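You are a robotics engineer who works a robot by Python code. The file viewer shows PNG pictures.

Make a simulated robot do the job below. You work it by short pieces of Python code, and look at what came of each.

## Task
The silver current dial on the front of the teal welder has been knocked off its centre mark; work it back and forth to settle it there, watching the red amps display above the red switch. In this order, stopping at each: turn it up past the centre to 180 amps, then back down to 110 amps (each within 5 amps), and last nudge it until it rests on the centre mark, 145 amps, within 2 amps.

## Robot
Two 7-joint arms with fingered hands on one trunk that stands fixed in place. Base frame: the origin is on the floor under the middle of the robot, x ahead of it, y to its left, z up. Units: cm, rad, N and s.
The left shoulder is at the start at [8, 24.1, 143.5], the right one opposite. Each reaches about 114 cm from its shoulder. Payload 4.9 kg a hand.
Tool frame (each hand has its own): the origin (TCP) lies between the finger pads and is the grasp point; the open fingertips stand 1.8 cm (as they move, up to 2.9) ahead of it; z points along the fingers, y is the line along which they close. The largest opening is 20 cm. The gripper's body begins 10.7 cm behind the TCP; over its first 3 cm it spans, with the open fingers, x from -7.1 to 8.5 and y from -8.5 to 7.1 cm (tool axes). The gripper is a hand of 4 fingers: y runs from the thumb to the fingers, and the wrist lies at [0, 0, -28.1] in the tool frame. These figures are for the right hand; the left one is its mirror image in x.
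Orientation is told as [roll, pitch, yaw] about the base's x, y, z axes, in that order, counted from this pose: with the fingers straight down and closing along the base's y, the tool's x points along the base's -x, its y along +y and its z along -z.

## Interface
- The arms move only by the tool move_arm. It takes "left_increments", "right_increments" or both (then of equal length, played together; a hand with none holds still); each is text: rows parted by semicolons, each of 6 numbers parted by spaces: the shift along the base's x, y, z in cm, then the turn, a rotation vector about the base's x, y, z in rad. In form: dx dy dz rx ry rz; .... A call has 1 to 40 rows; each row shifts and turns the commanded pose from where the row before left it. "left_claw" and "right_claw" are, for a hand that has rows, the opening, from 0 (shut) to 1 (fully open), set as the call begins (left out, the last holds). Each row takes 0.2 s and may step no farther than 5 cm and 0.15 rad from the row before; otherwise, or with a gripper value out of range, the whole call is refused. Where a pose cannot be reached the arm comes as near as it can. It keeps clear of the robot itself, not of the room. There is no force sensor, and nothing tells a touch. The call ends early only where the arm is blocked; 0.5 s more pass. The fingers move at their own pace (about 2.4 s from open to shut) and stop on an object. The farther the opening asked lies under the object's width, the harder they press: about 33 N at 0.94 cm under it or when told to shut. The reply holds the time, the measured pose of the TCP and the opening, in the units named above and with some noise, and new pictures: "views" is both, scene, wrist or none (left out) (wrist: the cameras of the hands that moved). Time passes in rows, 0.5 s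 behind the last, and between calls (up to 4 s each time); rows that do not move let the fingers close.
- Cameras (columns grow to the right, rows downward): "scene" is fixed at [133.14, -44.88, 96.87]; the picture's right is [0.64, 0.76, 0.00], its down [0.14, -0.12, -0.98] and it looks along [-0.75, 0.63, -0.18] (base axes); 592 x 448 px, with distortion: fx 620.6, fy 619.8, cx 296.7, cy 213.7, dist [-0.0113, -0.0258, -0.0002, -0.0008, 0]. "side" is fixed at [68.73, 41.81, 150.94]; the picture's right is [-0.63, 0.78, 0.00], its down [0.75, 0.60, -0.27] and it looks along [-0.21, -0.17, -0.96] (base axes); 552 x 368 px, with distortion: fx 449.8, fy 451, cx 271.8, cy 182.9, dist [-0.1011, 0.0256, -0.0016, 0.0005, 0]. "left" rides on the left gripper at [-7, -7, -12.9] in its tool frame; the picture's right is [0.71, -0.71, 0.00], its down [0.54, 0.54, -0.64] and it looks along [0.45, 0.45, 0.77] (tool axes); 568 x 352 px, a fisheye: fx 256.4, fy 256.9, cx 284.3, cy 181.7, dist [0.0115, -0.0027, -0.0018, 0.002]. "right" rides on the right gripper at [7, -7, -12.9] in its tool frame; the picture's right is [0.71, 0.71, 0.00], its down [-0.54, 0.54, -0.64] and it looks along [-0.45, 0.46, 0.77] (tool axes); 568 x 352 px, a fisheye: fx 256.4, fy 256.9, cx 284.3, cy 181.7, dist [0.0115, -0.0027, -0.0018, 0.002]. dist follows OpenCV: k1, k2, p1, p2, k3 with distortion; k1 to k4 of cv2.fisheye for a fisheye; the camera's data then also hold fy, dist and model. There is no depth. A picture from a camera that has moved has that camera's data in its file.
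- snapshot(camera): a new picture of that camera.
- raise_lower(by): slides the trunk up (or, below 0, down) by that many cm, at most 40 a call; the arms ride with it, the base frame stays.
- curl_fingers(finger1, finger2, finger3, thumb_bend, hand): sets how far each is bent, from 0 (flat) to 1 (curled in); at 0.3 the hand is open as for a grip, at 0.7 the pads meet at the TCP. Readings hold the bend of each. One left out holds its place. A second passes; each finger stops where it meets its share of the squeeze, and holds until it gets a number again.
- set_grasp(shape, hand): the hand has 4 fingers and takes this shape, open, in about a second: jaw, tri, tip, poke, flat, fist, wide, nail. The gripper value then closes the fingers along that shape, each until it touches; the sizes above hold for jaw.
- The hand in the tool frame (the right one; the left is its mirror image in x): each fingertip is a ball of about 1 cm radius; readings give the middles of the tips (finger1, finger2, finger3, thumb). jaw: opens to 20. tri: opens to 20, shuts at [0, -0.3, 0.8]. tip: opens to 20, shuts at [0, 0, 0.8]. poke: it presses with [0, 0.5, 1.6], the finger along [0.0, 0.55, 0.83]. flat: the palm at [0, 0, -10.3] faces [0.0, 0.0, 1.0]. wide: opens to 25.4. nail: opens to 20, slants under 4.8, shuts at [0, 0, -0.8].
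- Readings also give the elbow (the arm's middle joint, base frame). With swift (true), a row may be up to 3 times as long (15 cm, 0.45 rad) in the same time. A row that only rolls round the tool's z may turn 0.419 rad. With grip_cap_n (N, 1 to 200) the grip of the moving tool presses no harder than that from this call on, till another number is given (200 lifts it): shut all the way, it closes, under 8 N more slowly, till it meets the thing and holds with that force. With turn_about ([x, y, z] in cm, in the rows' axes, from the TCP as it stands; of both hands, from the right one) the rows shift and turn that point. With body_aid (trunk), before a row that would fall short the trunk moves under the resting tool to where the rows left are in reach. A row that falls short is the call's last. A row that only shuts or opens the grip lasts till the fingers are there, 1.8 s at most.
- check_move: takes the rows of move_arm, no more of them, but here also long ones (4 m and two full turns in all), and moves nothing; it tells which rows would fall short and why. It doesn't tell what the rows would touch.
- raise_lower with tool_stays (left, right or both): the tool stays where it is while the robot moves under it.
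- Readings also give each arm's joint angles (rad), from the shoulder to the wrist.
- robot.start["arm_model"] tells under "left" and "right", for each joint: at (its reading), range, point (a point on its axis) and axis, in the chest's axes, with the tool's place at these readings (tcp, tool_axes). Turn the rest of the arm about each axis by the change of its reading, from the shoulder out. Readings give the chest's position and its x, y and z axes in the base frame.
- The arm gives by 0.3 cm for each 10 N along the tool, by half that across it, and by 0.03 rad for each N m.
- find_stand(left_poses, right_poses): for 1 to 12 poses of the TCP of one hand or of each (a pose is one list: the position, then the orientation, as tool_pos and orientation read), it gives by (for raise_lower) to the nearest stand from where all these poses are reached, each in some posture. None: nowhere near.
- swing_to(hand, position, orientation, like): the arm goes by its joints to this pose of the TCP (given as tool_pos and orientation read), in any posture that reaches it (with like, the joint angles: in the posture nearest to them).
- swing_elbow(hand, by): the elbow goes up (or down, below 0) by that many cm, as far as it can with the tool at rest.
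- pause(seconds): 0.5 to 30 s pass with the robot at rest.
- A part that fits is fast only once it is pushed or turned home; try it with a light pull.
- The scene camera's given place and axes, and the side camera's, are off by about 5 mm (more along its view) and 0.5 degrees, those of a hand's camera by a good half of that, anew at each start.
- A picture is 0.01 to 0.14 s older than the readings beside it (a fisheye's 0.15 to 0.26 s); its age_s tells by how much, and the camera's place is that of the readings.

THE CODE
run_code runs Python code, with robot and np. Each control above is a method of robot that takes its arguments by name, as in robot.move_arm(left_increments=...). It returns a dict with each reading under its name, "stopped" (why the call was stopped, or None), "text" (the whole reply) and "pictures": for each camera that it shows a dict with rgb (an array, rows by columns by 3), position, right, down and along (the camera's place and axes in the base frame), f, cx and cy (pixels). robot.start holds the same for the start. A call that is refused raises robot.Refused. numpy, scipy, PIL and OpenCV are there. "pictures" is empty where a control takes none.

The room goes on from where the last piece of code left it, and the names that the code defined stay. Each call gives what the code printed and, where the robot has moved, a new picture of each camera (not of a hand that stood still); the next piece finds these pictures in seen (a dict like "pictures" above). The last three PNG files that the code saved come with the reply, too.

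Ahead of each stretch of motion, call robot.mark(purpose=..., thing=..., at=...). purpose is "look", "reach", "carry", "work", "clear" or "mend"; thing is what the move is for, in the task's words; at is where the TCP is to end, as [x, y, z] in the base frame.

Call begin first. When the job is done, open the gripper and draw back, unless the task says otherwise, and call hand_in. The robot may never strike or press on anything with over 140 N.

Request:
begin()

```text
The code runs in /workdir/runs/start0.
time_s: 0.0
left_tool_pos: [39.41, 43.63, 83.55]
left_orientation: [-0.003, 0.003, -0.002]
left_gripper_width: 19.98
left_shape: jaw
left_bend: [0.3, 0.3, 0.3, 0.3]
left_fingertips: [[-11.0, 0.06, 0.84], [0.01, 11.05, 0.77], [11.07, -0.09, 0.83], [-0.01, -11.03, 0.81]]
left_joint angles: [0.485, -0.15, 0.066, 2.145, 0.012, -1.993, 1.026]
left_elbow: [5.26, 23.01, 98.77]
right_tool_pos: [49.63, -3.58, 79.41]
right_orientation: [-0.001, 0.003, 0.001]
right_gripper_width: 19.99
right_shape: jaw
right_bend: [0.3, 0.3, 0.3, 0.3]
right_fingertips: [[10.94, -0.01, 0.81], [-0.03, 10.94, 0.77], [-10.9, 0.0, 0.81], [0.02, -10.99, 0.83]]
right_joint angles: [-0.368, 0.031, -0.091, 1.852, 0.002, -1.88, -1.11]
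right_elbow: [13.13, -21.9, 99.2]
trunk travel left (down, up): [-45.3, 38.7]
chest position: [0.34, 0.13, 143.56]
chest axes: [[1.0, 0.0004, -0.0022], [-0.0004, 1.0, -0.0009], [0.0022, 0.0009, 1.0]]
at 0 s; pictures: scene, right, left, side
```

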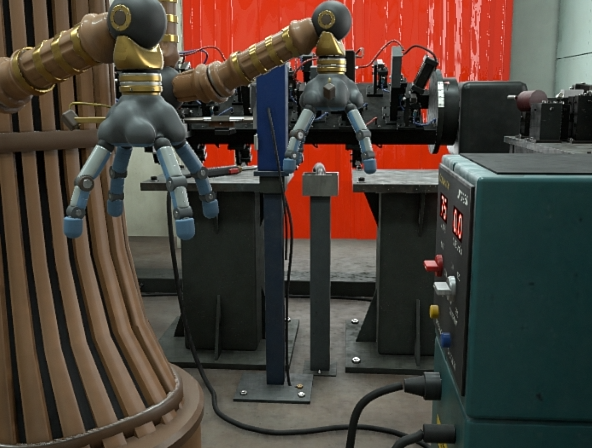

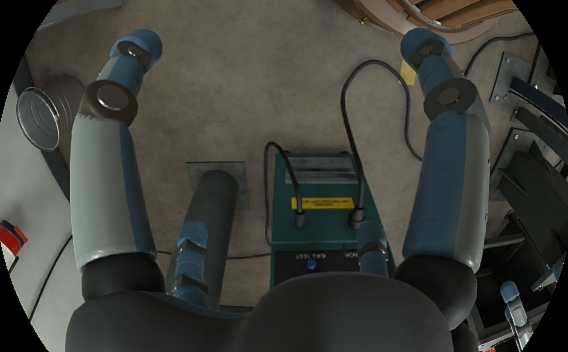

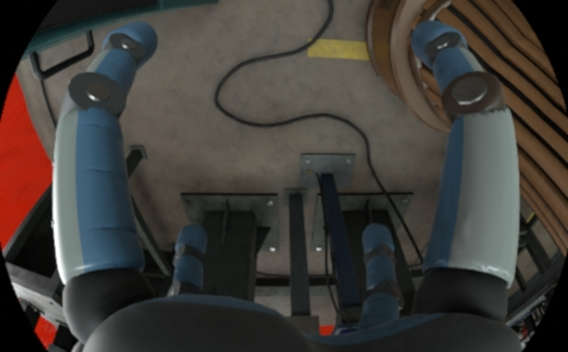

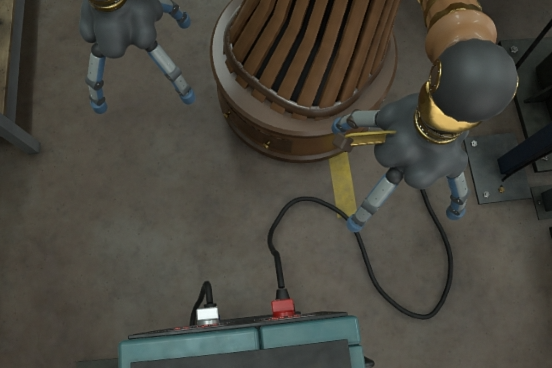

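```python
from PIL import Image
import cv2, json
print(robot.start.keys())
P=robot.start['pictures']
for k,v in P.items():
    print(k,{a:(b if a!='rgb' else b.shape) for a,b in v.items()})
print(robot.start['arm_model'])
def crop(rgb,box,s,name):
    im=Image.fromarray(np.asarray(rgb).astype(np.uint8)).crop(box)
    im=im.resize((im.width*s,im.height*s),Image.BICUBIC); im.save(name)
crop(P['scene']['rgb'],(400,140,520,400),5,'a.png')
crop(P['side']['rgb'],(100,270,400,368),4,'b.png')
crop(P['right']['rgb'],(240,130,420,300),5,'c.png')
```

```text
dict_keys(['stopped', 'text', 'time_s', 'left_tool_pos', 'left_orientation', 'left_gripper_width', 'left_shape', 'left_bend', 'left_fingertips', 'left_joint angles', 'left_elbow', 'right_tool_pos', 'right_orientation', 'right_gripper_width', 'right_shape', 'right_bend', 'right_fingertips', 'right_joint angles', 'right_elbow', 'trunk travel left (down, up)', 'chest position', 'chest axes', 'pictures', 'arm_model'])
scene {'position': array([133.14, -44.88,  96.87]), 'right': array([0.6448, 0.7644, 0.    ]), 'down': array([ 0.1385, -0.1169, -0.9834]), 'along': array([-0.7517,  0.6341, -0.1813]), 'f': 620.6, 'cx': 296.7, 'cy': 213.7, 'fy': 619.8, 'dist': array([-0.0113, -0.0258, -0.0002, -0.0008,  0.    ]), 'model': 'radial', 'age_s': 0.093, 'rgb': (448, 592, 3)}
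right {'position': array([ 42.75, -10.65,  92.37]), 'right': array([-7.070e-01,  7.072e-01,  7.000e-04]), 'down': array([0.5422, 0.5414, 0.6426]), 'along': array([ 0.4541,  0.4546, -0.7662]), 'f': 256.4, 'cx': 284.3, 'cy': 181.7, 'fy': 256.9, 'dist': array([ 0.0115, -0.0027, -0.0018,  0.002 ]), 'model': 'fisheye', 'age_s': 0.233, 'rgb': (352, 568, 3)}
left {'position': array([46.22, 36.82, 96.59]), 'right': array([-7.069e-01, -7.074e-01,  3.000e-04]), 'down': array([-0.5414,  0.5412,  0.6434]), 'along': array([-0.4553,  0.4546, -0.7655]), 'f': 256.4, 'cx': 284.3, 'cy': 181.7, 'fy': 256.9, 'dist': array([ 0.0115, -0.0027, -0.0018,  0.002 ]), 'model': 'fisheye', 'age_s': 0.194, 'rgb': (352, 568, 3)}
side {'position': array([ 68.73,  41.81, 150.94]), 'right': array([-0.6278,  0.7783,  0.    ]), 'down': array([ 0.7491,  0.6042, -0.2715]), 'along': array([-0.2114, -0.1705, -0.9624]), 'f': 449.8, 'cx': 271.8, 'cy': 182.9, 'fy': 451.0, 'dist': array([-0.1011,  0.0256, -0.0016,  0.0005,  0.    ]), 'model': 'radial', 'age_s': 0.069, 'rgb': (368, 552, 3)}
{'left': {'at': [0.48503, -0.15062, 0.06615, 2.14449, 0.01152, -1.99299, 1.02556], 'range': [[-1.8675, 1.8675], [-1.15192, 2.16421], [-2.56563, 2.56563], [0.03491, 2.56563], [-2.86234, 2.86234], [-2.00713, 2.00713], [-3.00197, 3.00197]], 'point': [[7.66, 23.96, 11.08], [7.68, 23.97, 0.05], [5.93, 23.04, -13.22], [5.33, 23.02, -44.79], [17.05, 30.2, -43.1], [38.89, 43.47, -31.51], [38.92, 43.48, -38.51]], 'axis': [[-0.0022, -0.0009, 1.0], [0.4663, -0.8847, 0.0002], [0.1306, 0.0691, 0.989], [0.523, -0.8523, -0.0095], [-0.7783, -0.473, -0.413], [0.519, -0.8548, 0.001], [-0.0035, -0.0009, 1.0]], 'slides': [False, False, False, False, False, False, False], 'tcp': [38.99, 43.5, -59.58], 'tool_axes': [[-1.0, -0.0004, -0.0035], [-0.0004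, 1.0, 0.0009], [0.0035, 0.0009, -1.0]]}, 'right': {'at': [-0.36879, 0.03089, -0.09146, 1.85092, 0.00227, -1.88059, -1.1102], 'range': [[-1.8675, 1.8675], [-1.15192, 2.16421], [-2.56563, 2.56563], [0.03491, 2.56563], [-2.86234, 2.86234], [-2.00713, 2.00713], [-3.00197, 3.00197]], 'point': [[7.66, -24.23, 11.04], [7.68, -24.22, 0.01], [8.1, -24.06, -13.4], [12.78, -21.85, -44.55], [25.18, -15.7, -44.41], [49.09, -3.81, -35.76], [49.12, -3.81, -42.76]], 'axis': [[0.0022, 0.0009, -1.0], [0.3605, -0.9328, 0.0], [0.0311, 0.012, -0.9994], [0.4441, -0.896, 0.003], [0.8519, 0.4233, 0.3082], [0.4448, -0.8956, 0.0008], [0.0035, 0.0009, -1.0]], 'slides': [False, False, False, False, False, False, False], 'tcp': [49.19, -3.79, -63.83], 'tool_axes': [[-1.0, -0.0004, -0.0035], [-0.0004, 1.0, 0.0009], [0.0035, 0.0009, -1.0]]}}
at 0 s; pictures: a.png, b.png, c.png
```

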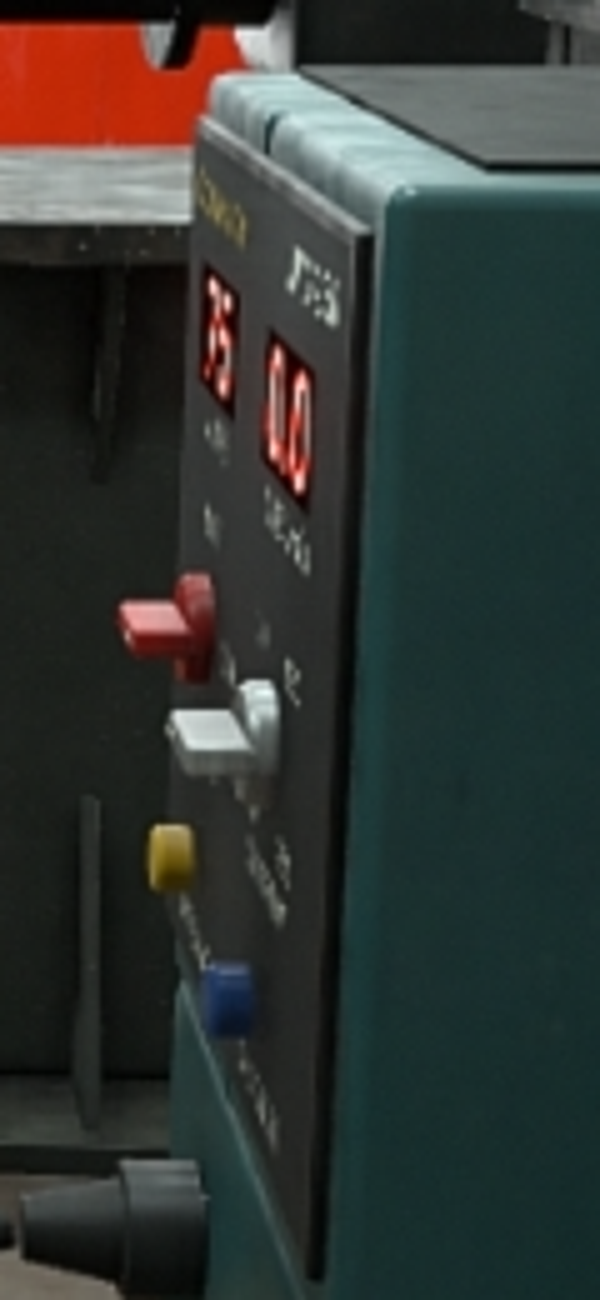

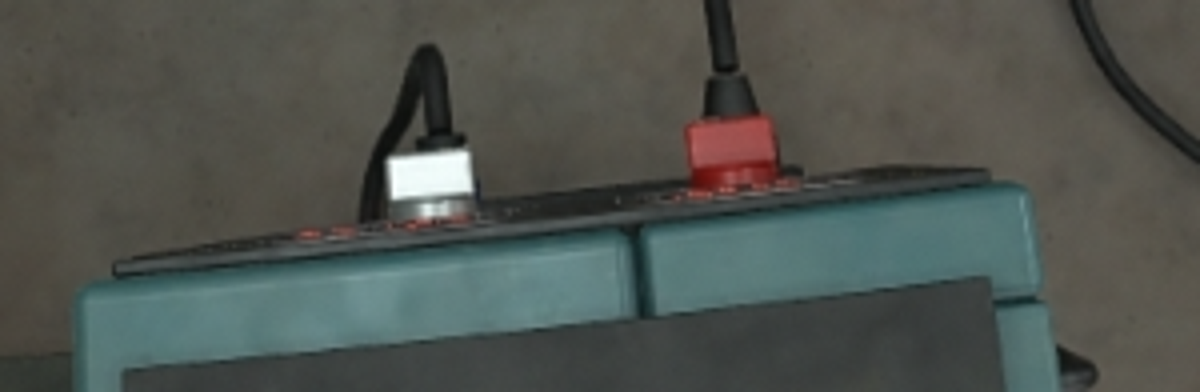

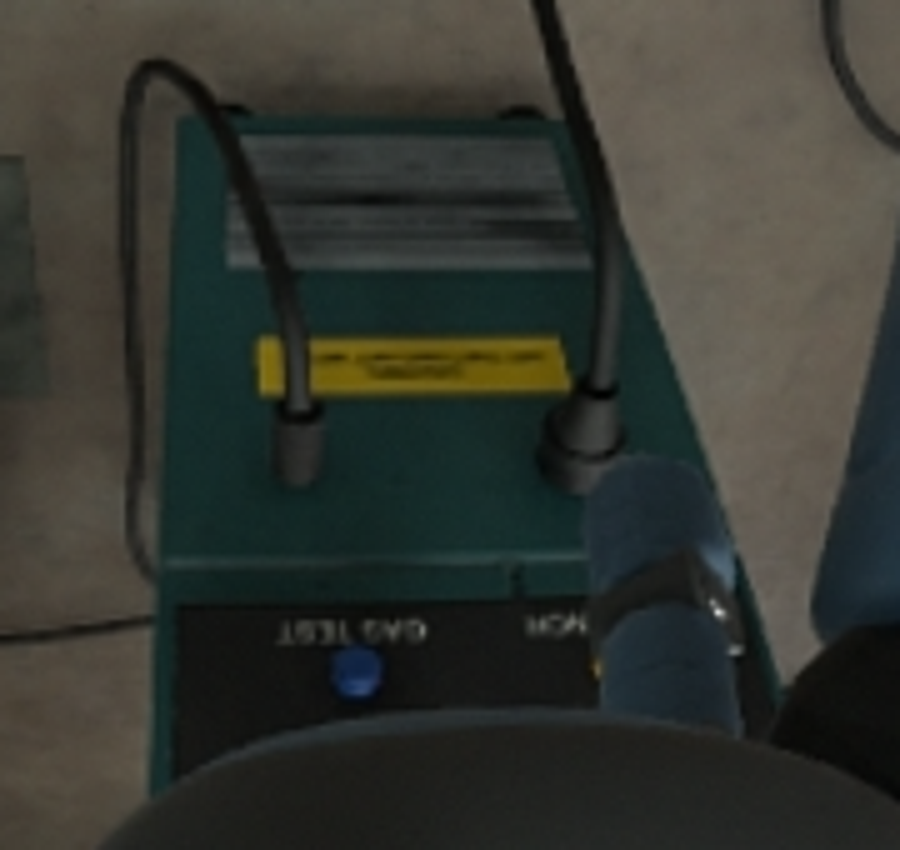

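```python
np.set_printoptions(precision=3,suppress=True,linewidth=150)
def ray(c,u,v):
    K=np.array([[c['f'],0,c['cx']],[0,c['fy'],c['cy']],[0,0,1]])
    p=np.array([[[u,v]]],float)
    if c['model']=='fisheye': n=cv2.fisheye.undistortPoints(p,K,np.array(c['dist']))[0,0]
    else: n=cv2.undistortPoints(p,K,np.array(c['dist']))[0,0]
    d=n[0]*np.array(c['right'])+n[1]*np.array(c['down'])+np.array(c['along'])
    return np.array(c['position'],float),d/np.linalg.norm(d)
def proj(c,X):
    K=np.array([[c['f'],0,c['cx']],[0,c['fy'],c['cy']],[0,0,1]])
    X=np.atleast_2d(X)-np.array(c['position'])
    Xc=X@np.array([c['right'],c['down'],c['along']]).T
    if c['model']=='fisheye': return cv2.fisheye.projectPoints(Xc[None].astype(float),np.zeros(3),np.zeros(3),K,np.array(c['dist']))[0][0]
    return cv2.projectPoints(Xc.astype(float),np.zeros(3),np.zeros(3),K,np.array(c['dist']))[0][:,0]
def tri(*rs):
    A=np.zeros((3,3));b=np.zeros(3)
    for o,d in rs:
        M=np.eye(3)-np.outer(d,d);A+=M;b+=M@o
    X=np.linalg.solve(A,b)
    return X,[round(float(np.linalg.norm(np.cross(X-o,d))),2) for o,d in rs]
def sc(x,y): return ray(P['scene'],400+x/5-.5,140+y/5-.5)
def sd(x,y): return ray(P['side'],100+x/4-.5,270+y/4-.5)
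def rt(x,y): return ray(P['right'],240+x/5-.5,130+y/5-.5)
print('panel top R',tri(sc(360,235),sd(113,265)))
print('panel top L',tri(sc(200,118),sd(988,172)))
print('silver near tip',tri(sc(187,742),sd(387,155)))
print('silver far tip',tri(sc(168,712),sd(470,149)))
print('red near',tri(sc(135,630),sd(688,122)))
print('red far',tri(sc(119,603),sd(770,116)))
print('blue',tri(sc(210,1000),rt(357,668)))
print('panel bottom R',tri(sc(312,1278),rt(178,605)))
crop(P['scene']['rgb'],(425,250,470,305),18,'a.png')
crop(P['side']['rgb'],(185,295,235,335),20,'b.png')
crop(P['scene']['rgb'],(430,180,475,250),14,'c.png')
```

```text
panel top R (array([84.318, 28.184, 85.125]), [0.33, 0.33])
panel top L (array([62.241, 50.219, 85.184]), [0.31, 0.31])
silver near tip (array([76.986, 31.099, 68.26 ]), [0.24, 0.24])
silver far tip (array([74.355, 33.736, 68.1  ]), [0.33, 0.33])
red near (array([67.389, 40.663, 68.16 ]), [0.19, 0.19])
red far (array([64.769, 43.283, 68.158]), [0.32, 0.32])
blue (array([76.639, 32.653, 58.966]), [0.4, 0.4])
panel bottom R (array([84.246, 27.639, 53.915]), [0.5, 0.5])
at 0 s; pictures: a.png, b.png, c.png
```

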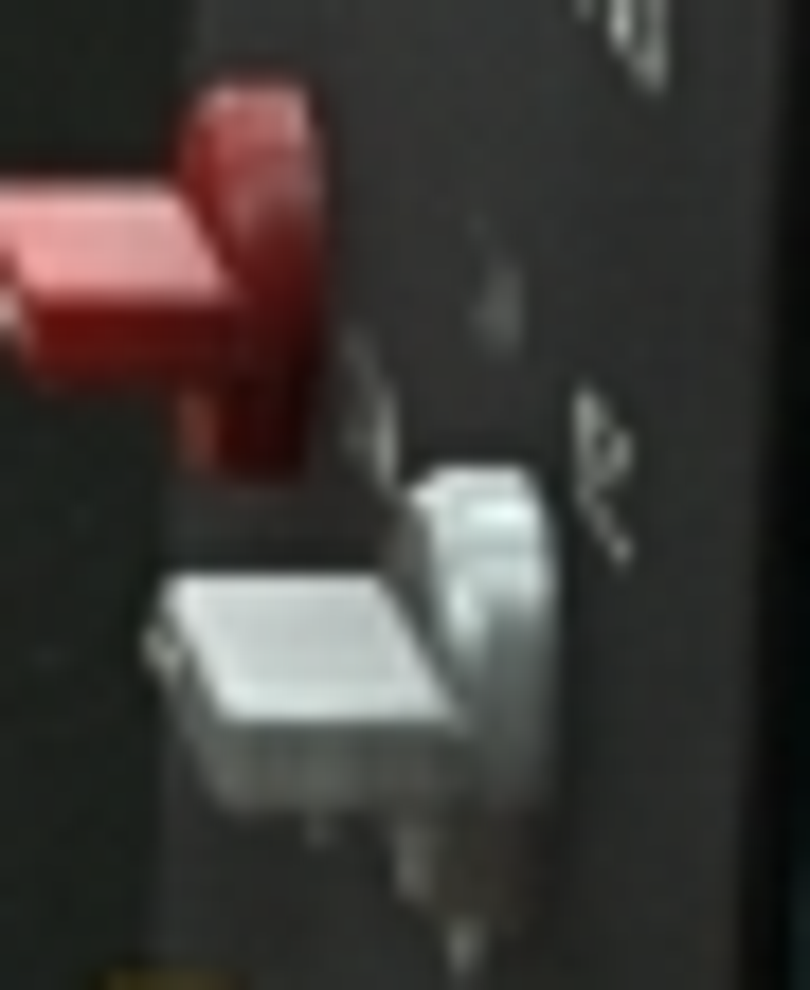

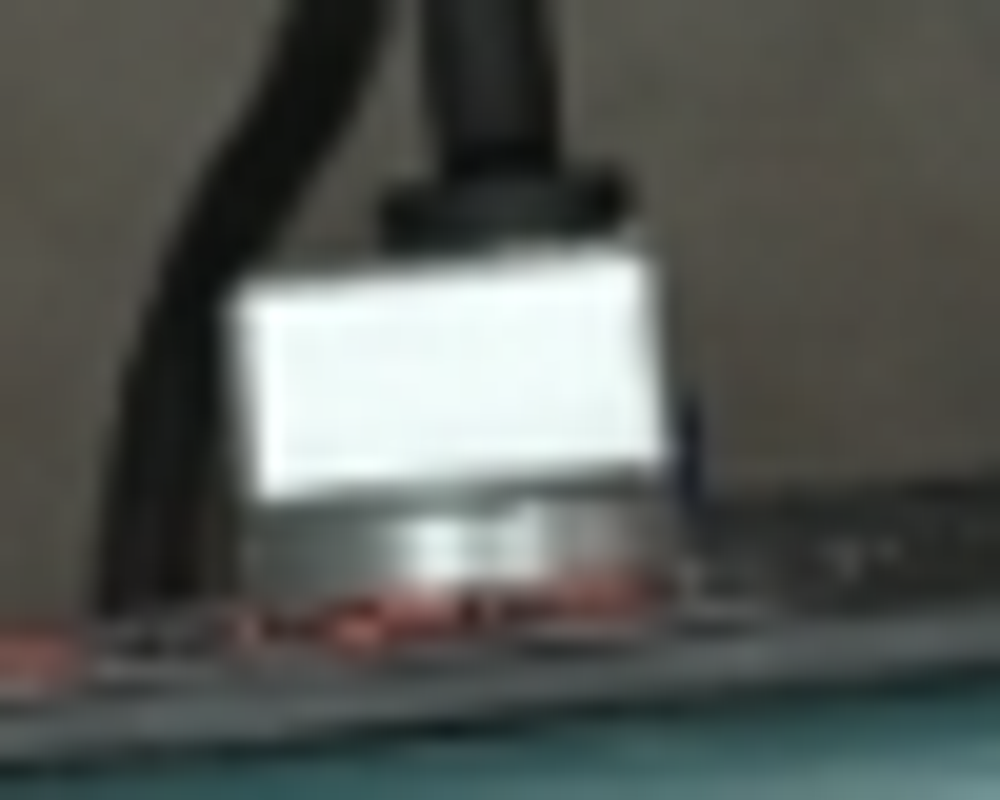

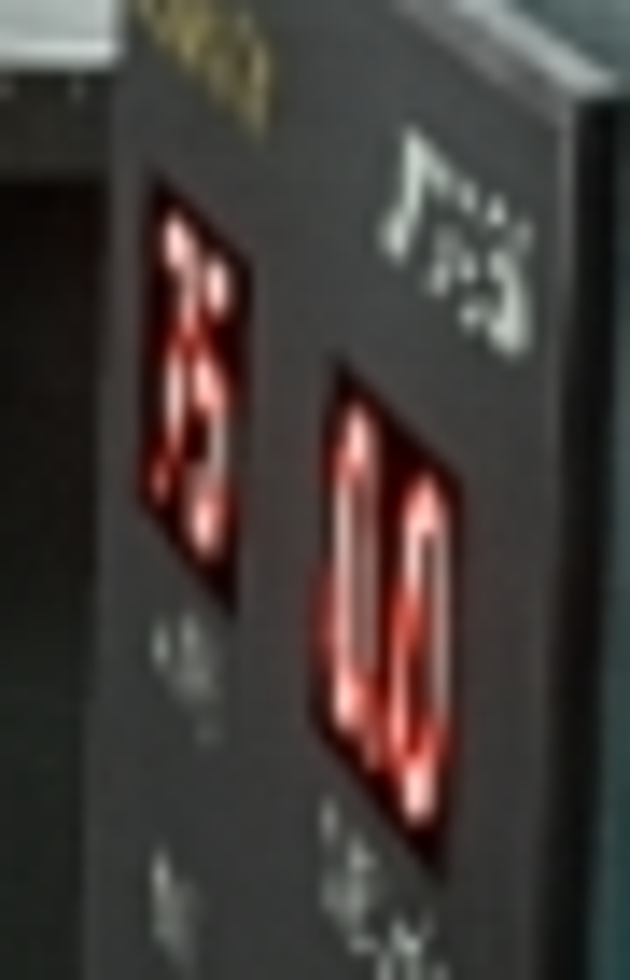

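```python
from scipy.spatial.transform import Rotation as Rot
from scipy.optimize import least_squares
n=np.array([1,1,0])/2**.5; r=np.array([1,-1,0])/2**.5; up=np.array([0,0,1.])
def sc2(x,y): return ray(P['scene'],425+x/18-.5,250+y/18-.5)
def sd2(x,y): return ray(P['side'],185+x/20-.5,295+y/20-.5)
pts={}
for nm,a,b in [('tipR',(222,718),(235,290)),('tipL',(162,577),(648,252)),('rootR',(462,722),(258,497)),('rootL',(385,577),(668,462))]:
    X,e=tri(sc2(*a),sd2(*b)); pts[nm]=X; print(nm,X,e,'r,n',X@r,X@n)
def onplane(rr,d,nn=n):
    o,v=rr; return o+v*(d-o@nn)/(v@nn)
for nm,X in [('TR',[84.318,28.184,85.125]),('TL',[62.241,50.219,85.184])]: print(nm,np.array(X)@r,np.array(X)@n)
for a in [(155,175),(250,260),(140,505),(235,615)]:
    X=onplane(ray(P['scene'],430+a[0]/14-.5,180+a[1]/14-.5),79.53); print('disp',X@r,X[2])
R0=np.diag([-1.,1,-1])
def Rof(o): return Rot.from_euler('xyz',o).as_matrix()@R0
def oof(R): return Rot.from_matrix(R@R0.T).as_euler('xyz')
def Rcam(a): # right hand, camera at angle a (deg, ccw from right, seen from the front)
    a=np.radians(a+45); y=-(np.cos(a-np.pi/2+np.pi/2)*r+np.sin(a)*up)
    return np.array([np.cross(y,n),y,n]).T
for a in (0,45,225,270,315):
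    R=Rcam(a); c=R@np.array([7,-7,0]); print(a,np.degrees(np.arctan2(c@up,c@r)),oof(R))
D=(pts['tipR']+pts['tipL'])/2-[0,0,.45]; print(D)
for a0 in (0,315,270,225,45):
    print(a0,robot.find_stand(right_poses=[list(D)+list(oof(Rcam(a0-k))) for k in (0,45,90,135)]))
for nm,c,u,v in [('post','scene',275,385),('post2','scene',320,372),('post','side',500,168)]:
    print(nm,onplane(ray(P[c],u,v),0,up))
print('cable',tri(ray(P['scene'],403,386),ray(P['right'],357,205)),tri(ray(P['scene'],352,430),ray(P['side'],271,245)))
```

```text
tipR [77.055 31.116 68.03 ] [0.3, 0.3] r,n 32.48434545271269 76.48854323967548
tipL [74.408 33.768 68.164] [0.34, 0.34] r,n 28.73730733369303 76.49181449022625
rootR [78.374 32.526 68.034] [0.2, 0.2] r,n 32.4194675707861 78.41828185259071
rootL [75.73  35.134 68.21 ] [0.28, 0.28] r,n 28.70632047065331 78.39274009901885
TR 39.69273205512565 79.55092709704896
TL 8.50083772342467 79.52122861223913
disp 9.206258590629517 79.83717333928672
disp 17.444944651872945 79.98633461255922
disp 9.114206674578714 75.32732723457481
disp 17.508489694220923 75.4925866399231
0 2.5702763236542545e-15 [-1.571 -0.785  2.356]
45 45.00000000000001 [-1.571  0.     2.356]
225 -135.0 [ 1.571  0.    -0.785]
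270 -90.00000000000003 [ 1.571 -0.785 -0.785]
solution.py:74: UserWarning: Gimbal lock detected. Setting third angle to zero since it is not possible to uniquely determine all angles.
315 -45.00000000000002 [ 0.785 -1.571  0.   ]
[75.732 32.442 67.647]
0 {'stopped': None, 'text': 'by: -40.0', 'by': -40.0, 'pictures': {}}
315 {'stopped': None, 'text': 'by: -40.0', 'by': -40.0, 'pictures': {}}
270 {'stopped': None, 'text': 'by: -40.0', 'by': -40.0, 'pictures': {}}
225 {'stopped': None, 'text': 'by: -40.0', 'by': -40.0, 'pictures': {}}
45 {'stopped': None, 'text': 'by: -40.0', 'by': -40.0, 'pictures': {}}
post [-24.087  77.979   0.   ]
post2 [-21.771  96.815   0.   ]
post [-20.413  75.717   0.   ]
cable (array([63.583, 39.117, 43.923]), [0.68, 0.68]) (array([56.981, 32.084, 35.482]), [0.76, 0.76])
at 0 s; pictures: scene, side
```

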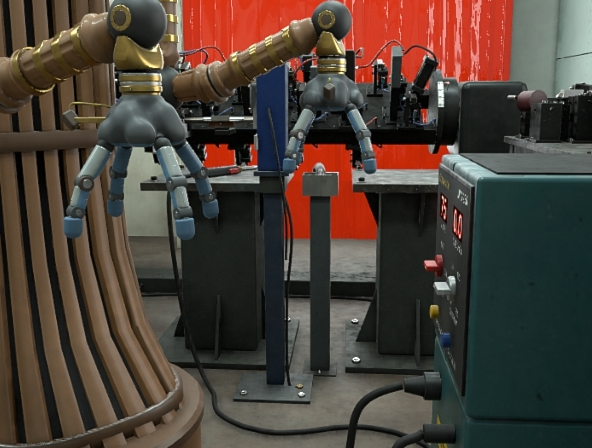

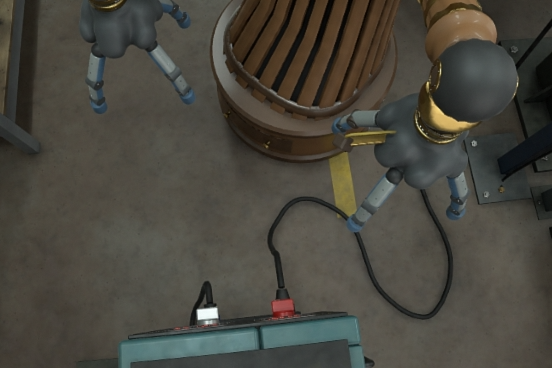

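```python
M=robot.start['arm_model']['right']
q0=np.array(M['at']); rng=np.array(M['range'])
def fk(q,dz=0):
    T=np.eye(4); pts=[]
    for i in range(7):
        p=np.array(M['point'][i]);a=np.array(M['axis'][i]);a=a/np.linalg.norm(a)
        pts.append(T[:3,:3]@p+T[:3,3])
        Rr=Rot.from_rotvec(a*(q[i]-q0[i])).as_matrix();A=np.eye(4);A[:3,:3]=Rr;A[:3,3]=p-Rr@p;T=T@A
    C=np.array(robot.start['chest axes']).T; c=np.array(robot.start['chest position'])+[0,0,dz]
    return C@(T[:3,:3]@np.array(M['tcp'])+T[:3,3])+c, C@T[:3,:3]@np.array(M['tool_axes']).T,[C@p+c for p in pts]
def ik(p,R,dz,qs):
    f=lambda q:np.r_[fk(q,dz)[0]-p,30*Rot.from_matrix(fk(q,dz)[1]@R.T).as_rotvec(),0.05*(q-qs)]
    s=least_squares(f,qs,bounds=(rng[:,0],rng[:,1])); return s.x,np.linalg.norm(s.fun[:6])
for dz in (-20,-25,-30,-35,-40):
    q,e=ik(D,Rcam(270),dz,np.array([-.6,.5,0,1,0,-.6,-1.3])); print(dz,q,round(e,2),fk(q,dz)[2][3])
    print('   ',robot.find_stand(right_poses=[list(D+[0,0,-dz])+list(oof(Rcam(270-k))) for k in (0,135)])['text'])
# line of sight
def segd(a,b,c,d):
    t=np.linspace(0,1,60)[:,None];A=a+(b-a)*t;B=c+(d-c)*t
    return np.linalg.norm(A[:,None]-B[None],axis=2).min()
def camfor(p,R):
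    c=dict(P['right']);c['position']=p+R@np.array([7,-7,-12.9])
    c['right']=R@np.array([.7071,.7071,0]);c['down']=R@np.array([-.542,.542,-.6426]);c['along']=R@np.array([-.4543,.4543,.7662]);return c
T=D+n*(76.2-D@n)
for a in (45,0,-45,-90,-135,-180,-225):
    R=Rcam(a);c=camfor(T,R);out=[]
    for rr in (10.5,13.3,16):
        X=r*rr+n*79.53+up*77.6
        dm=min(segd(c['position'],X,T+R@np.array([6*x,6*y,-10]),T+R@np.array([2.4*x,2.4*y,1.1])) for x,y in [(1,0),(0,1),(-1,0),(0,-1)])
        out.append((proj(c,X)[0].round().tolist(),round(float(dm),1)))
    print(a,out)
```

```text
-20 [-0.469  0.446 -0.361  0.816  0.037  0.333 -0.667] 0.0 [ 27.697 -12.488  84.898]
    by: -30.0
-25 [-0.366  0.402 -0.474  1.031  0.128  0.176 -0.732] 0.0 [ 26.854 -14.844  78.858]
    by: -20.0
-30 [-0.955  0.373  0.451  1.194  1.558 -0.251 -2.507] 0.0 [20.915 -9.01  73.278]
    by: -20.0
-35 [-0.386  0.357 -0.378  1.327  0.463 -0.095 -1.117] 0.0 [ 25.289 -15.425  68.025]
    by: -10.0
-40 [-0.548  0.349 -0.143  1.438  0.46  -0.232 -1.185] 0.0 [ 24.061 -13.606  62.95 ]
    by: -10.0
45 [([95.0, 206.0], 2.0), ([100.0, 193.0], 2.2), ([106.0, 178.0], 2.4)]
0 [([210.0, 276.0], 1.0), ([205.0, 265.0], 1.5), ([199.0, 253.0], 1.3)]
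-45 [([337.0, 281.0], 0.3), ([325.0, 275.0], 0.9), ([311.0, 268.0], 1.5)]
-90 [([457.0, 223.0], 1.3), ([438.0, 224.0], 1.0), ([418.0, 226.0], 0.5)]
-135 [([529.0, 86.0], 5.1), ([509.0, 102.0], 4.7), ([489.0, 118.0], 4.1)]
-180 [([446.0, -116.0], 7.5), ([446.0, -81.0], 7.3), ([445.0, -45.0], 6.9)]
-225 [([162.0, -144.0], 7.6), ([193.0, -127.0], 7.6), ([225.0, -108.0], 7.6)]
at 0 s; pictures: scene, side
```

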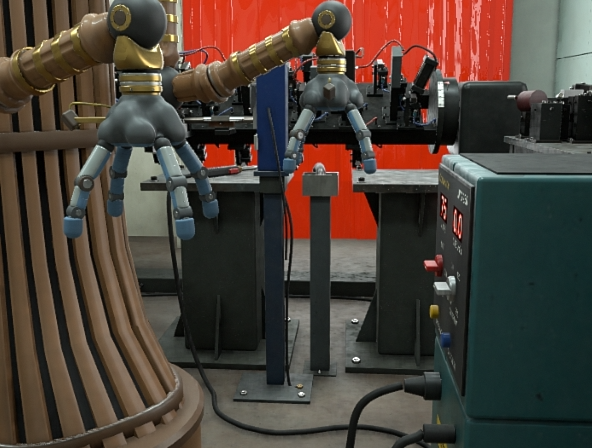

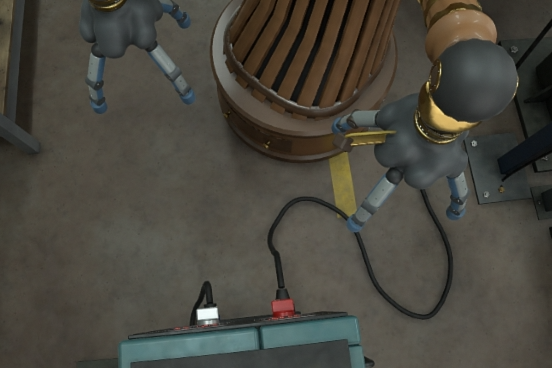

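```python
def rowstr(rows): return '; '.join(' '.join('%.5f'%x for x in row) for row in rows)
p0=np.array(robot.start['right_tool_pos']);Rs=Rof(robot.start['right_orientation'])
for dz in (-18,-22,-26,-30,-35,-40):
    pre=T-10*n+[0,0,-dz]
    rv=Rot.from_matrix(Rcam(315)@Rs.T).as_rotvec()
    rows=[np.r_[pre-p0,rv],np.r_[10*n,0,0,0],np.r_[0,0,0,n*np.radians(140)]]
    print(dz,robot.check_move(right_increments=rowstr(rows))['text'])
for a in (90,75,60,-100,-110,-120,-150,-160):
    R=Rcam(a);c=camfor(T,R);out=[]
    for rr in (10.5,13.3,16):
        X=r*rr+n*79.53+up*77.6
        dm=min(segd(c['position'],X,T+R@np.array([6*x,6*y,-10]),T+R@np.array([1.5*x,2.9*y,1.1])) for x,y in [(1,0),(0,1),(-1,0),(0,-1)])
        out.append((proj(c,X)[0].round().tolist(),round(float(dm),1)))
    print(a,out)
```

```text
-18 every row is in reach
right fingertips at the last pose, as now bent (base frame): [[71.0, 37.6, 94.1], [81.8, 26.7, 92.7], [80.9, 27.7, 77.4], [70.0, 38.6, 78.7]]
-22 every row is in reach
right fingertips at the last pose, as now bent (base frame): [[71.0, 37.6, 98.1], [81.8, 26.7, 96.7], [80.9, 27.7, 81.4], [70.0, 38.6, 82.7]]
-26 every row is in reach
right fingertips at the last pose, as now bent (base frame): [[71.0, 37.6, 102.1], [81.8, 26.7, 100.7], [80.9, 27.7, 85.4], [70.0, 38.6, 86.7]]
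-30 every row is in reach
right fingertips at the last pose, as now bent (base frame): [[71.0, 37.6, 106.1], [81.8, 26.7, 104.7], [80.9, 27.7, 89.4], [70.0, 38.6, 90.7]]
-35 every row is in reach
right fingertips at the last pose, as now bent (base frame): [[71.0, 37.6, 111.1], [81.8, 26.7, 109.7], [80.9, 27.7, 94.4], [70.0, 38.6, 95.7]]
-40 every row is in reach
right fingertips at the last pose, as now bent (base frame): [[71.0, 37.6, 116.1], [81.8, 26.7, 114.7], [80.9, 27.7, 99.4], [70.0, 38.6, 100.7]]
90 [([38.0, 53.0], 5.7), ([58.0, 45.0], 5.7), ([81.0, 36.0], 5.8)]
75 [([45.0, 114.0], 4.5), ([59.0, 103.0], 4.6), ([76.0, 90.0], 4.8)]
60 [([65.0, 165.0], 3.3), ([75.0, 152.0], 3.4), ([86.0, 138.0], 3.6)]
-100 [([479.0, 200.0], 2.2), ([459.0, 204.0], 1.8), ([439.0, 208.0], 1.4)]
-110 [([498.0, 173.0], 3.1), ([478.0, 180.0], 2.7), ([457.0, 187.0], 2.2)]
-120 [([514.0, 141.0], 3.9), ([494.0, 152.0], 3.5), ([473.0, 162.0], 3.0)]
-150 [([527.0, 21.0], 6.2), ([510.0, 44.0], 5.7), ([492.0, 67.0], 5.2)]
-160 [([513.0, -26.0], 6.8), ([500.0, 2.0], 6.4), ([486.0, 30.0], 5.9)]
at 0 s; pictures: scene, side
```

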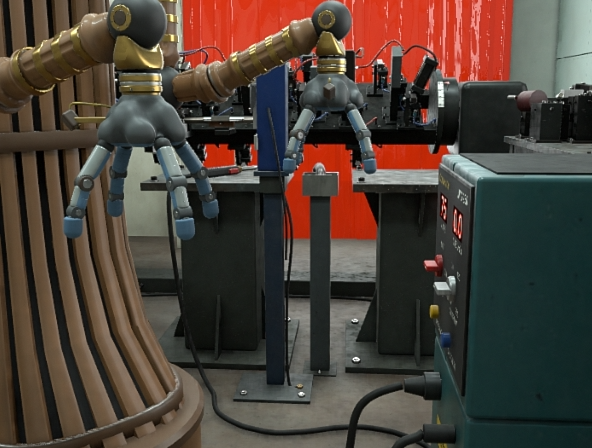

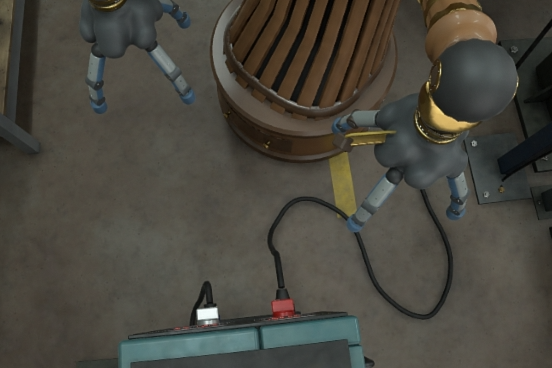

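```python
T=r*30.59+n*76.05+up*67.65
def path(p0,R0_,p1,R1,N,ctrl=None):
    s=np.linspace(0,1,N+1); s=0.6*(3*s**2-2*s**3)+0.4*s
    rv=Rot.from_matrix(R1@R0_.T).as_rotvec()
    c=(p0+p1)/2 if ctrl is None else ctrl
    ps=[(1-t)**2*p0+2*t*(1-t)*c+t*t*p1 for t in s]
    return [np.r_[ps[i+1]-ps[i],rv*(s[i+1]-s[i])] for i in range(N)]
def show(o):
    for k in ('time_s','stopped','right_tool_pos','right_orientation','right_gripper_width','right_bend','right_fingertips','right_joint angles','right_elbow'): print(k,o.get(k))
    p=np.array(o['right_tool_pos']);R=Rof(o['right_orientation']);c=R@np.array([7,-7,0])
    print('r,n,z',p@r,p@n,p[2],'cam angle',np.degrees(np.arctan2(c@up,c@r)),'z axis r,up',R[:,2]@r,R[:,2]@up)
pre=T-8*n
robot.mark(purpose='reach',thing='silver current dial',at=[float(x) for x in T])
o=robot.raise_lower(by=-21); show(o)
p=np.array(o['right_tool_pos']);R=Rof(o['right_orientation'])
rows=path(p,R,pre,Rcam(315),17,ctrl=pre-14*n)
ck=robot.check_move(right_increments=rowstr(rows))['text'];print(ck)
if ck.startswith('every row'):
    o=robot.move_arm(right_increments=rowstr(rows),right_claw=0.29,views='both');show(o)
```

```text
time_s 3.1
stopped None
right_tool_pos [49.53, -3.63, 58.46]
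right_orientation [-0.001, 0.003, 0.001]
right_gripper_width 19.99
right_bend [0.3, 0.3, 0.3, 0.3]
right_fingertips [[10.94, -0.01, 0.81], [-0.03, 10.94, 0.77], [-10.9, 0.0, 0.81], [0.02, -10.99, 0.83]]
right_joint angles [-0.365, 0.033, -0.096, 1.848, 0.002, -1.881, -1.11]
right_elbow [12.79, -21.5, 77.86]
r,n,z 37.58979648787686 32.45620125646253 58.46 cam angle 70.46581544559078 z axis r,up -0.0014113803081891299 -0.9999950000056669
every row is in reach
right fingertips at the last pose, as now bent (base frame): [[70.2, 27.0, 56.8], [62.5, 34.6, 67.7], [70.2, 26.9, 78.6], [78.0, 19.2, 67.7]]
time_s 8.0
stopped None
right_tool_pos [69.57, 26.55, 67.77]
right_orientation [0.911, -1.571, -0.13]
right_gripper_width 5.73
right_bend [0.58, 0.58, 0.59, 0.59]
right_fingertips [[3.9, 0.01, 0.77], [-0.03, 3.92, 0.85], [-3.83, 0.05, 0.89], [0.04, -3.91, 0.85]]
right_joint angles [0.178, 0.298, -1.127, 1.225, 0.689, 0.227, -1.976]
right_elbow [23.19, -23.27, 80.37]
r,n,z 30.419733726645266 67.96710380765094 67.77 cam angle -44.991040769198314 z axis r,up 0.004398139138524286 0.00012484269982171448
at 8 s; pictures: scene, right, left, side
```

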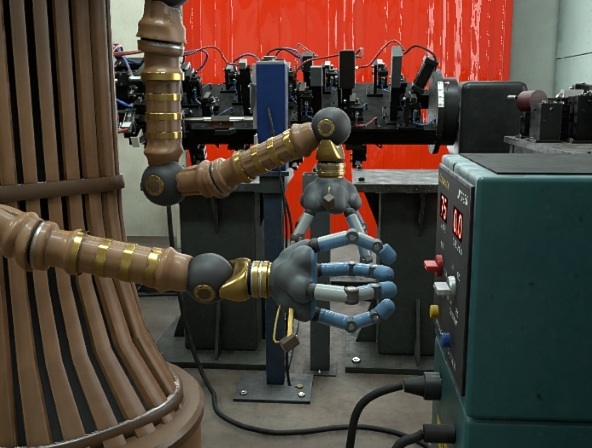

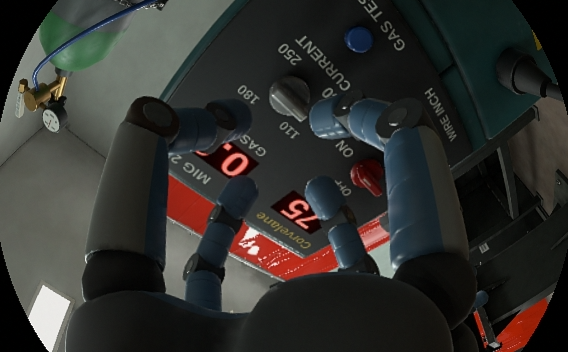

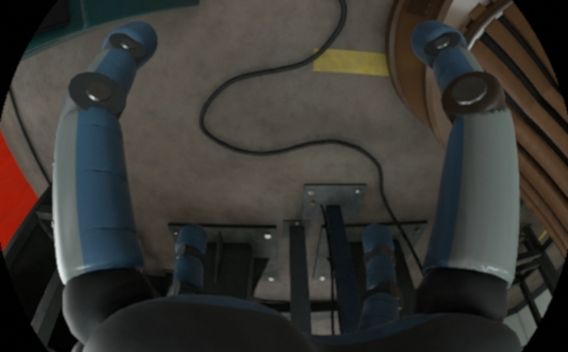

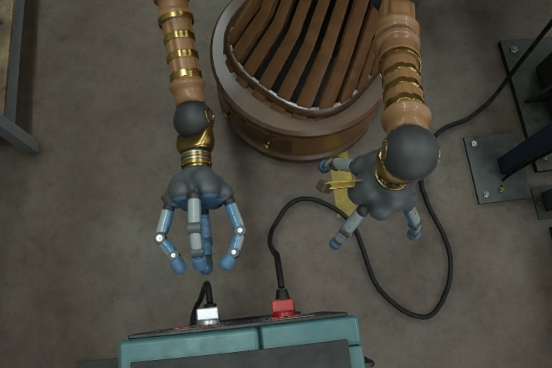

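```python
from PIL import ImageDraw
S1=dict(seen); o1=o
def tips(o):
    p=np.array(o['right_tool_pos']);R=Rof(o['right_orientation']);return np.array(o['right_fingertips'])@R.T+p
def rnz(a,b,c): return r*a+n*b+up*c
def overlay(c,box,s,name,o=None,ctr=(30.59,76.49,67.65),ang=0,draw=True):
    im=Image.fromarray(np.asarray(c['rgb']).astype(np.uint8)).crop(box);im=im.resize((im.width*s,im.height*s),Image.BICUBIC)
    d=ImageDraw.Draw(im)
    f=lambda X:[tuple((q+.5-np.array(box[:2]))*s) for q in proj(c,X)]
    if draw:
        C=rnz(*ctr);a=np.radians(ang);e1=np.cos(a)*r-np.sin(a)*up;e2=np.sin(a)*r+np.cos(a)*up
        for dn in (0,1.92):
            d.line(f([C+dn*n+1.87*x*e1+.45*y*e2 for x,y in [(1,1),(1,-1),(-1,-1),(-1,1),(1,1)]]),fill=(0,255,0))
        for dn in (1.92,3.04):
            d.line(f([C+dn*n+1.87*(np.cos(t)*r+np.sin(t)*up) for t in np.linspace(0,2*np.pi,40)]),fill=(255,255,0))
        if o is not None:
            for X in tips(o):
                v=X-c['position'];v/=np.linalg.norm(v);a1=np.cross(v,[.3,.1,1]);a1/=np.linalg.norm(a1);a2=np.cross(v,a1)
                d.line(f([X+np.cos(t)*a1+np.sin(t)*a2 for t in np.linspace(0,2*np.pi,30)]),fill=(255,0,255))
    im.save(name)
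overlay(S1['right'],(200,50,370,230),6,'a.png',o)
overlay(S1['scene'],(360,235,470,335),9,'b.png',o)
overlay(S1['side'],(155,240,255,335),10,'c.png',o)
print(S1['right']['position'],S1['right']['along'])
```

```text
[65.49 12.45 60.8 ] [0.221 0.863 0.455]
at 8 s; pictures: a.png, b.png, c.png
```

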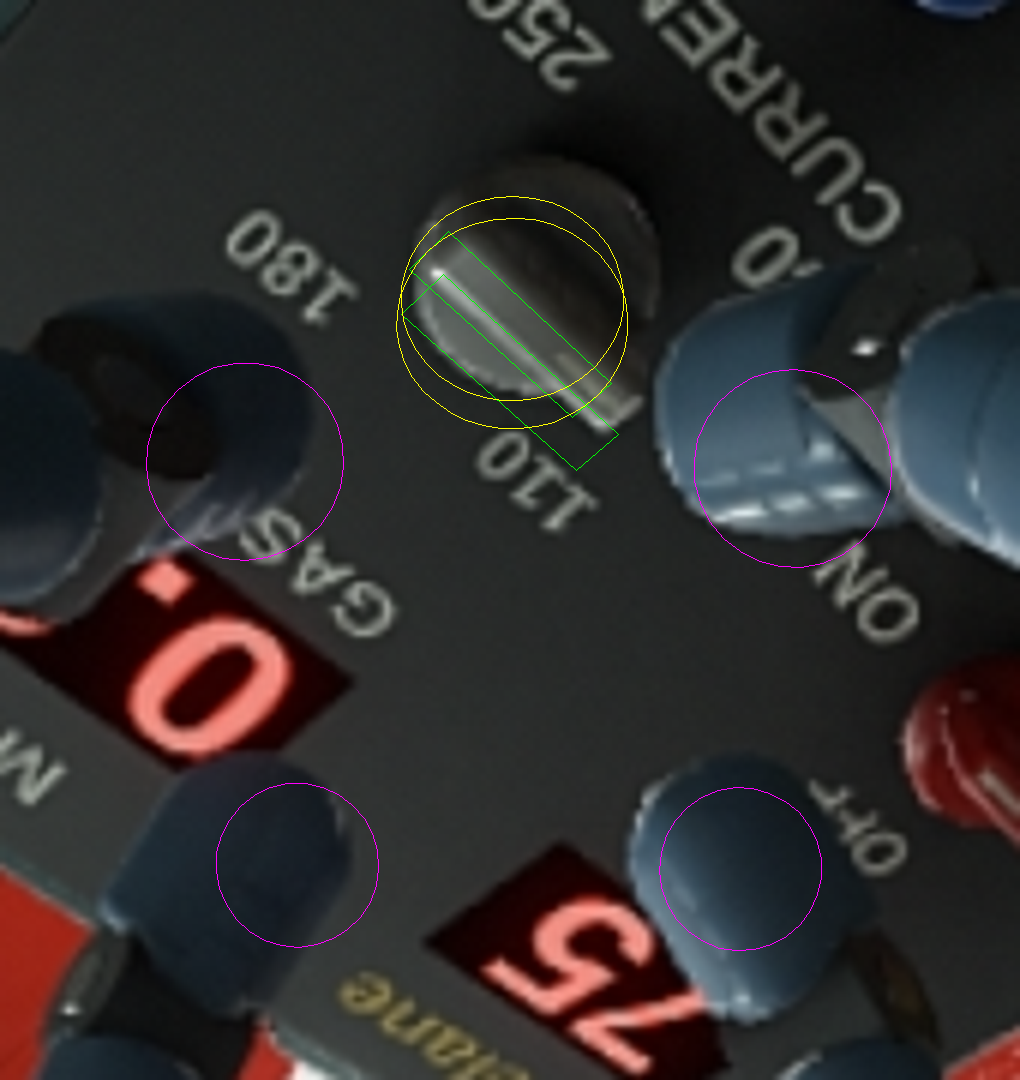

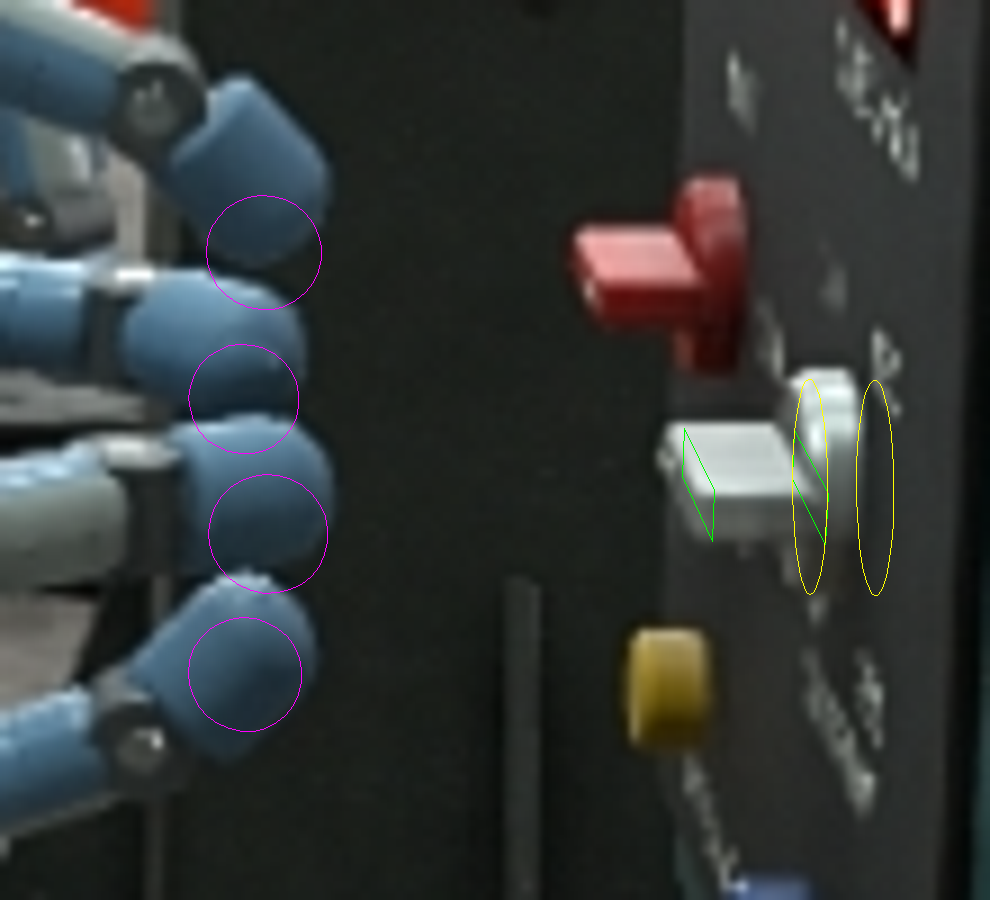

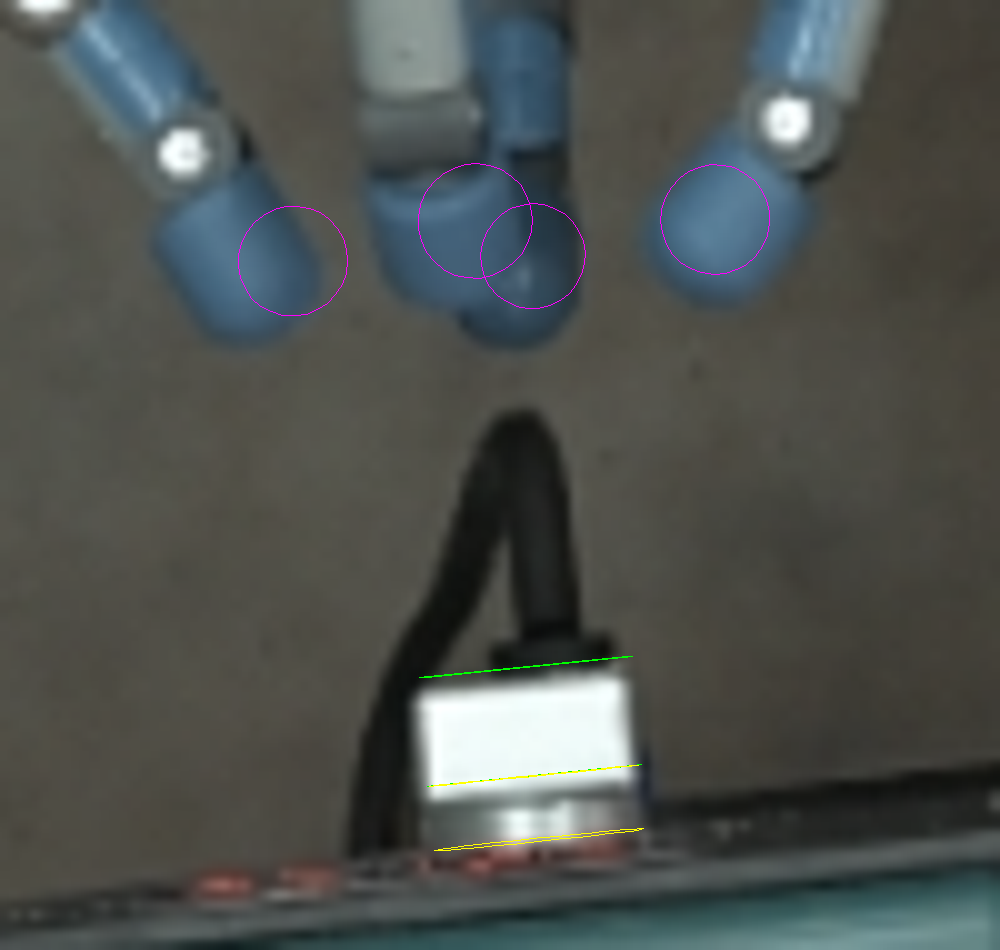

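```python
overlay(S1['right'],(190,80,380,240),6,'a.png',draw=False)
overlay(S1['right'],(255,62,325,132),14,'b.png',draw=False)
overlay(S1['scene'],(290,220,410,345),8,'c.png',draw=False)
```

```text
at 8 s; pictures: a.png, b.png, c.png
```

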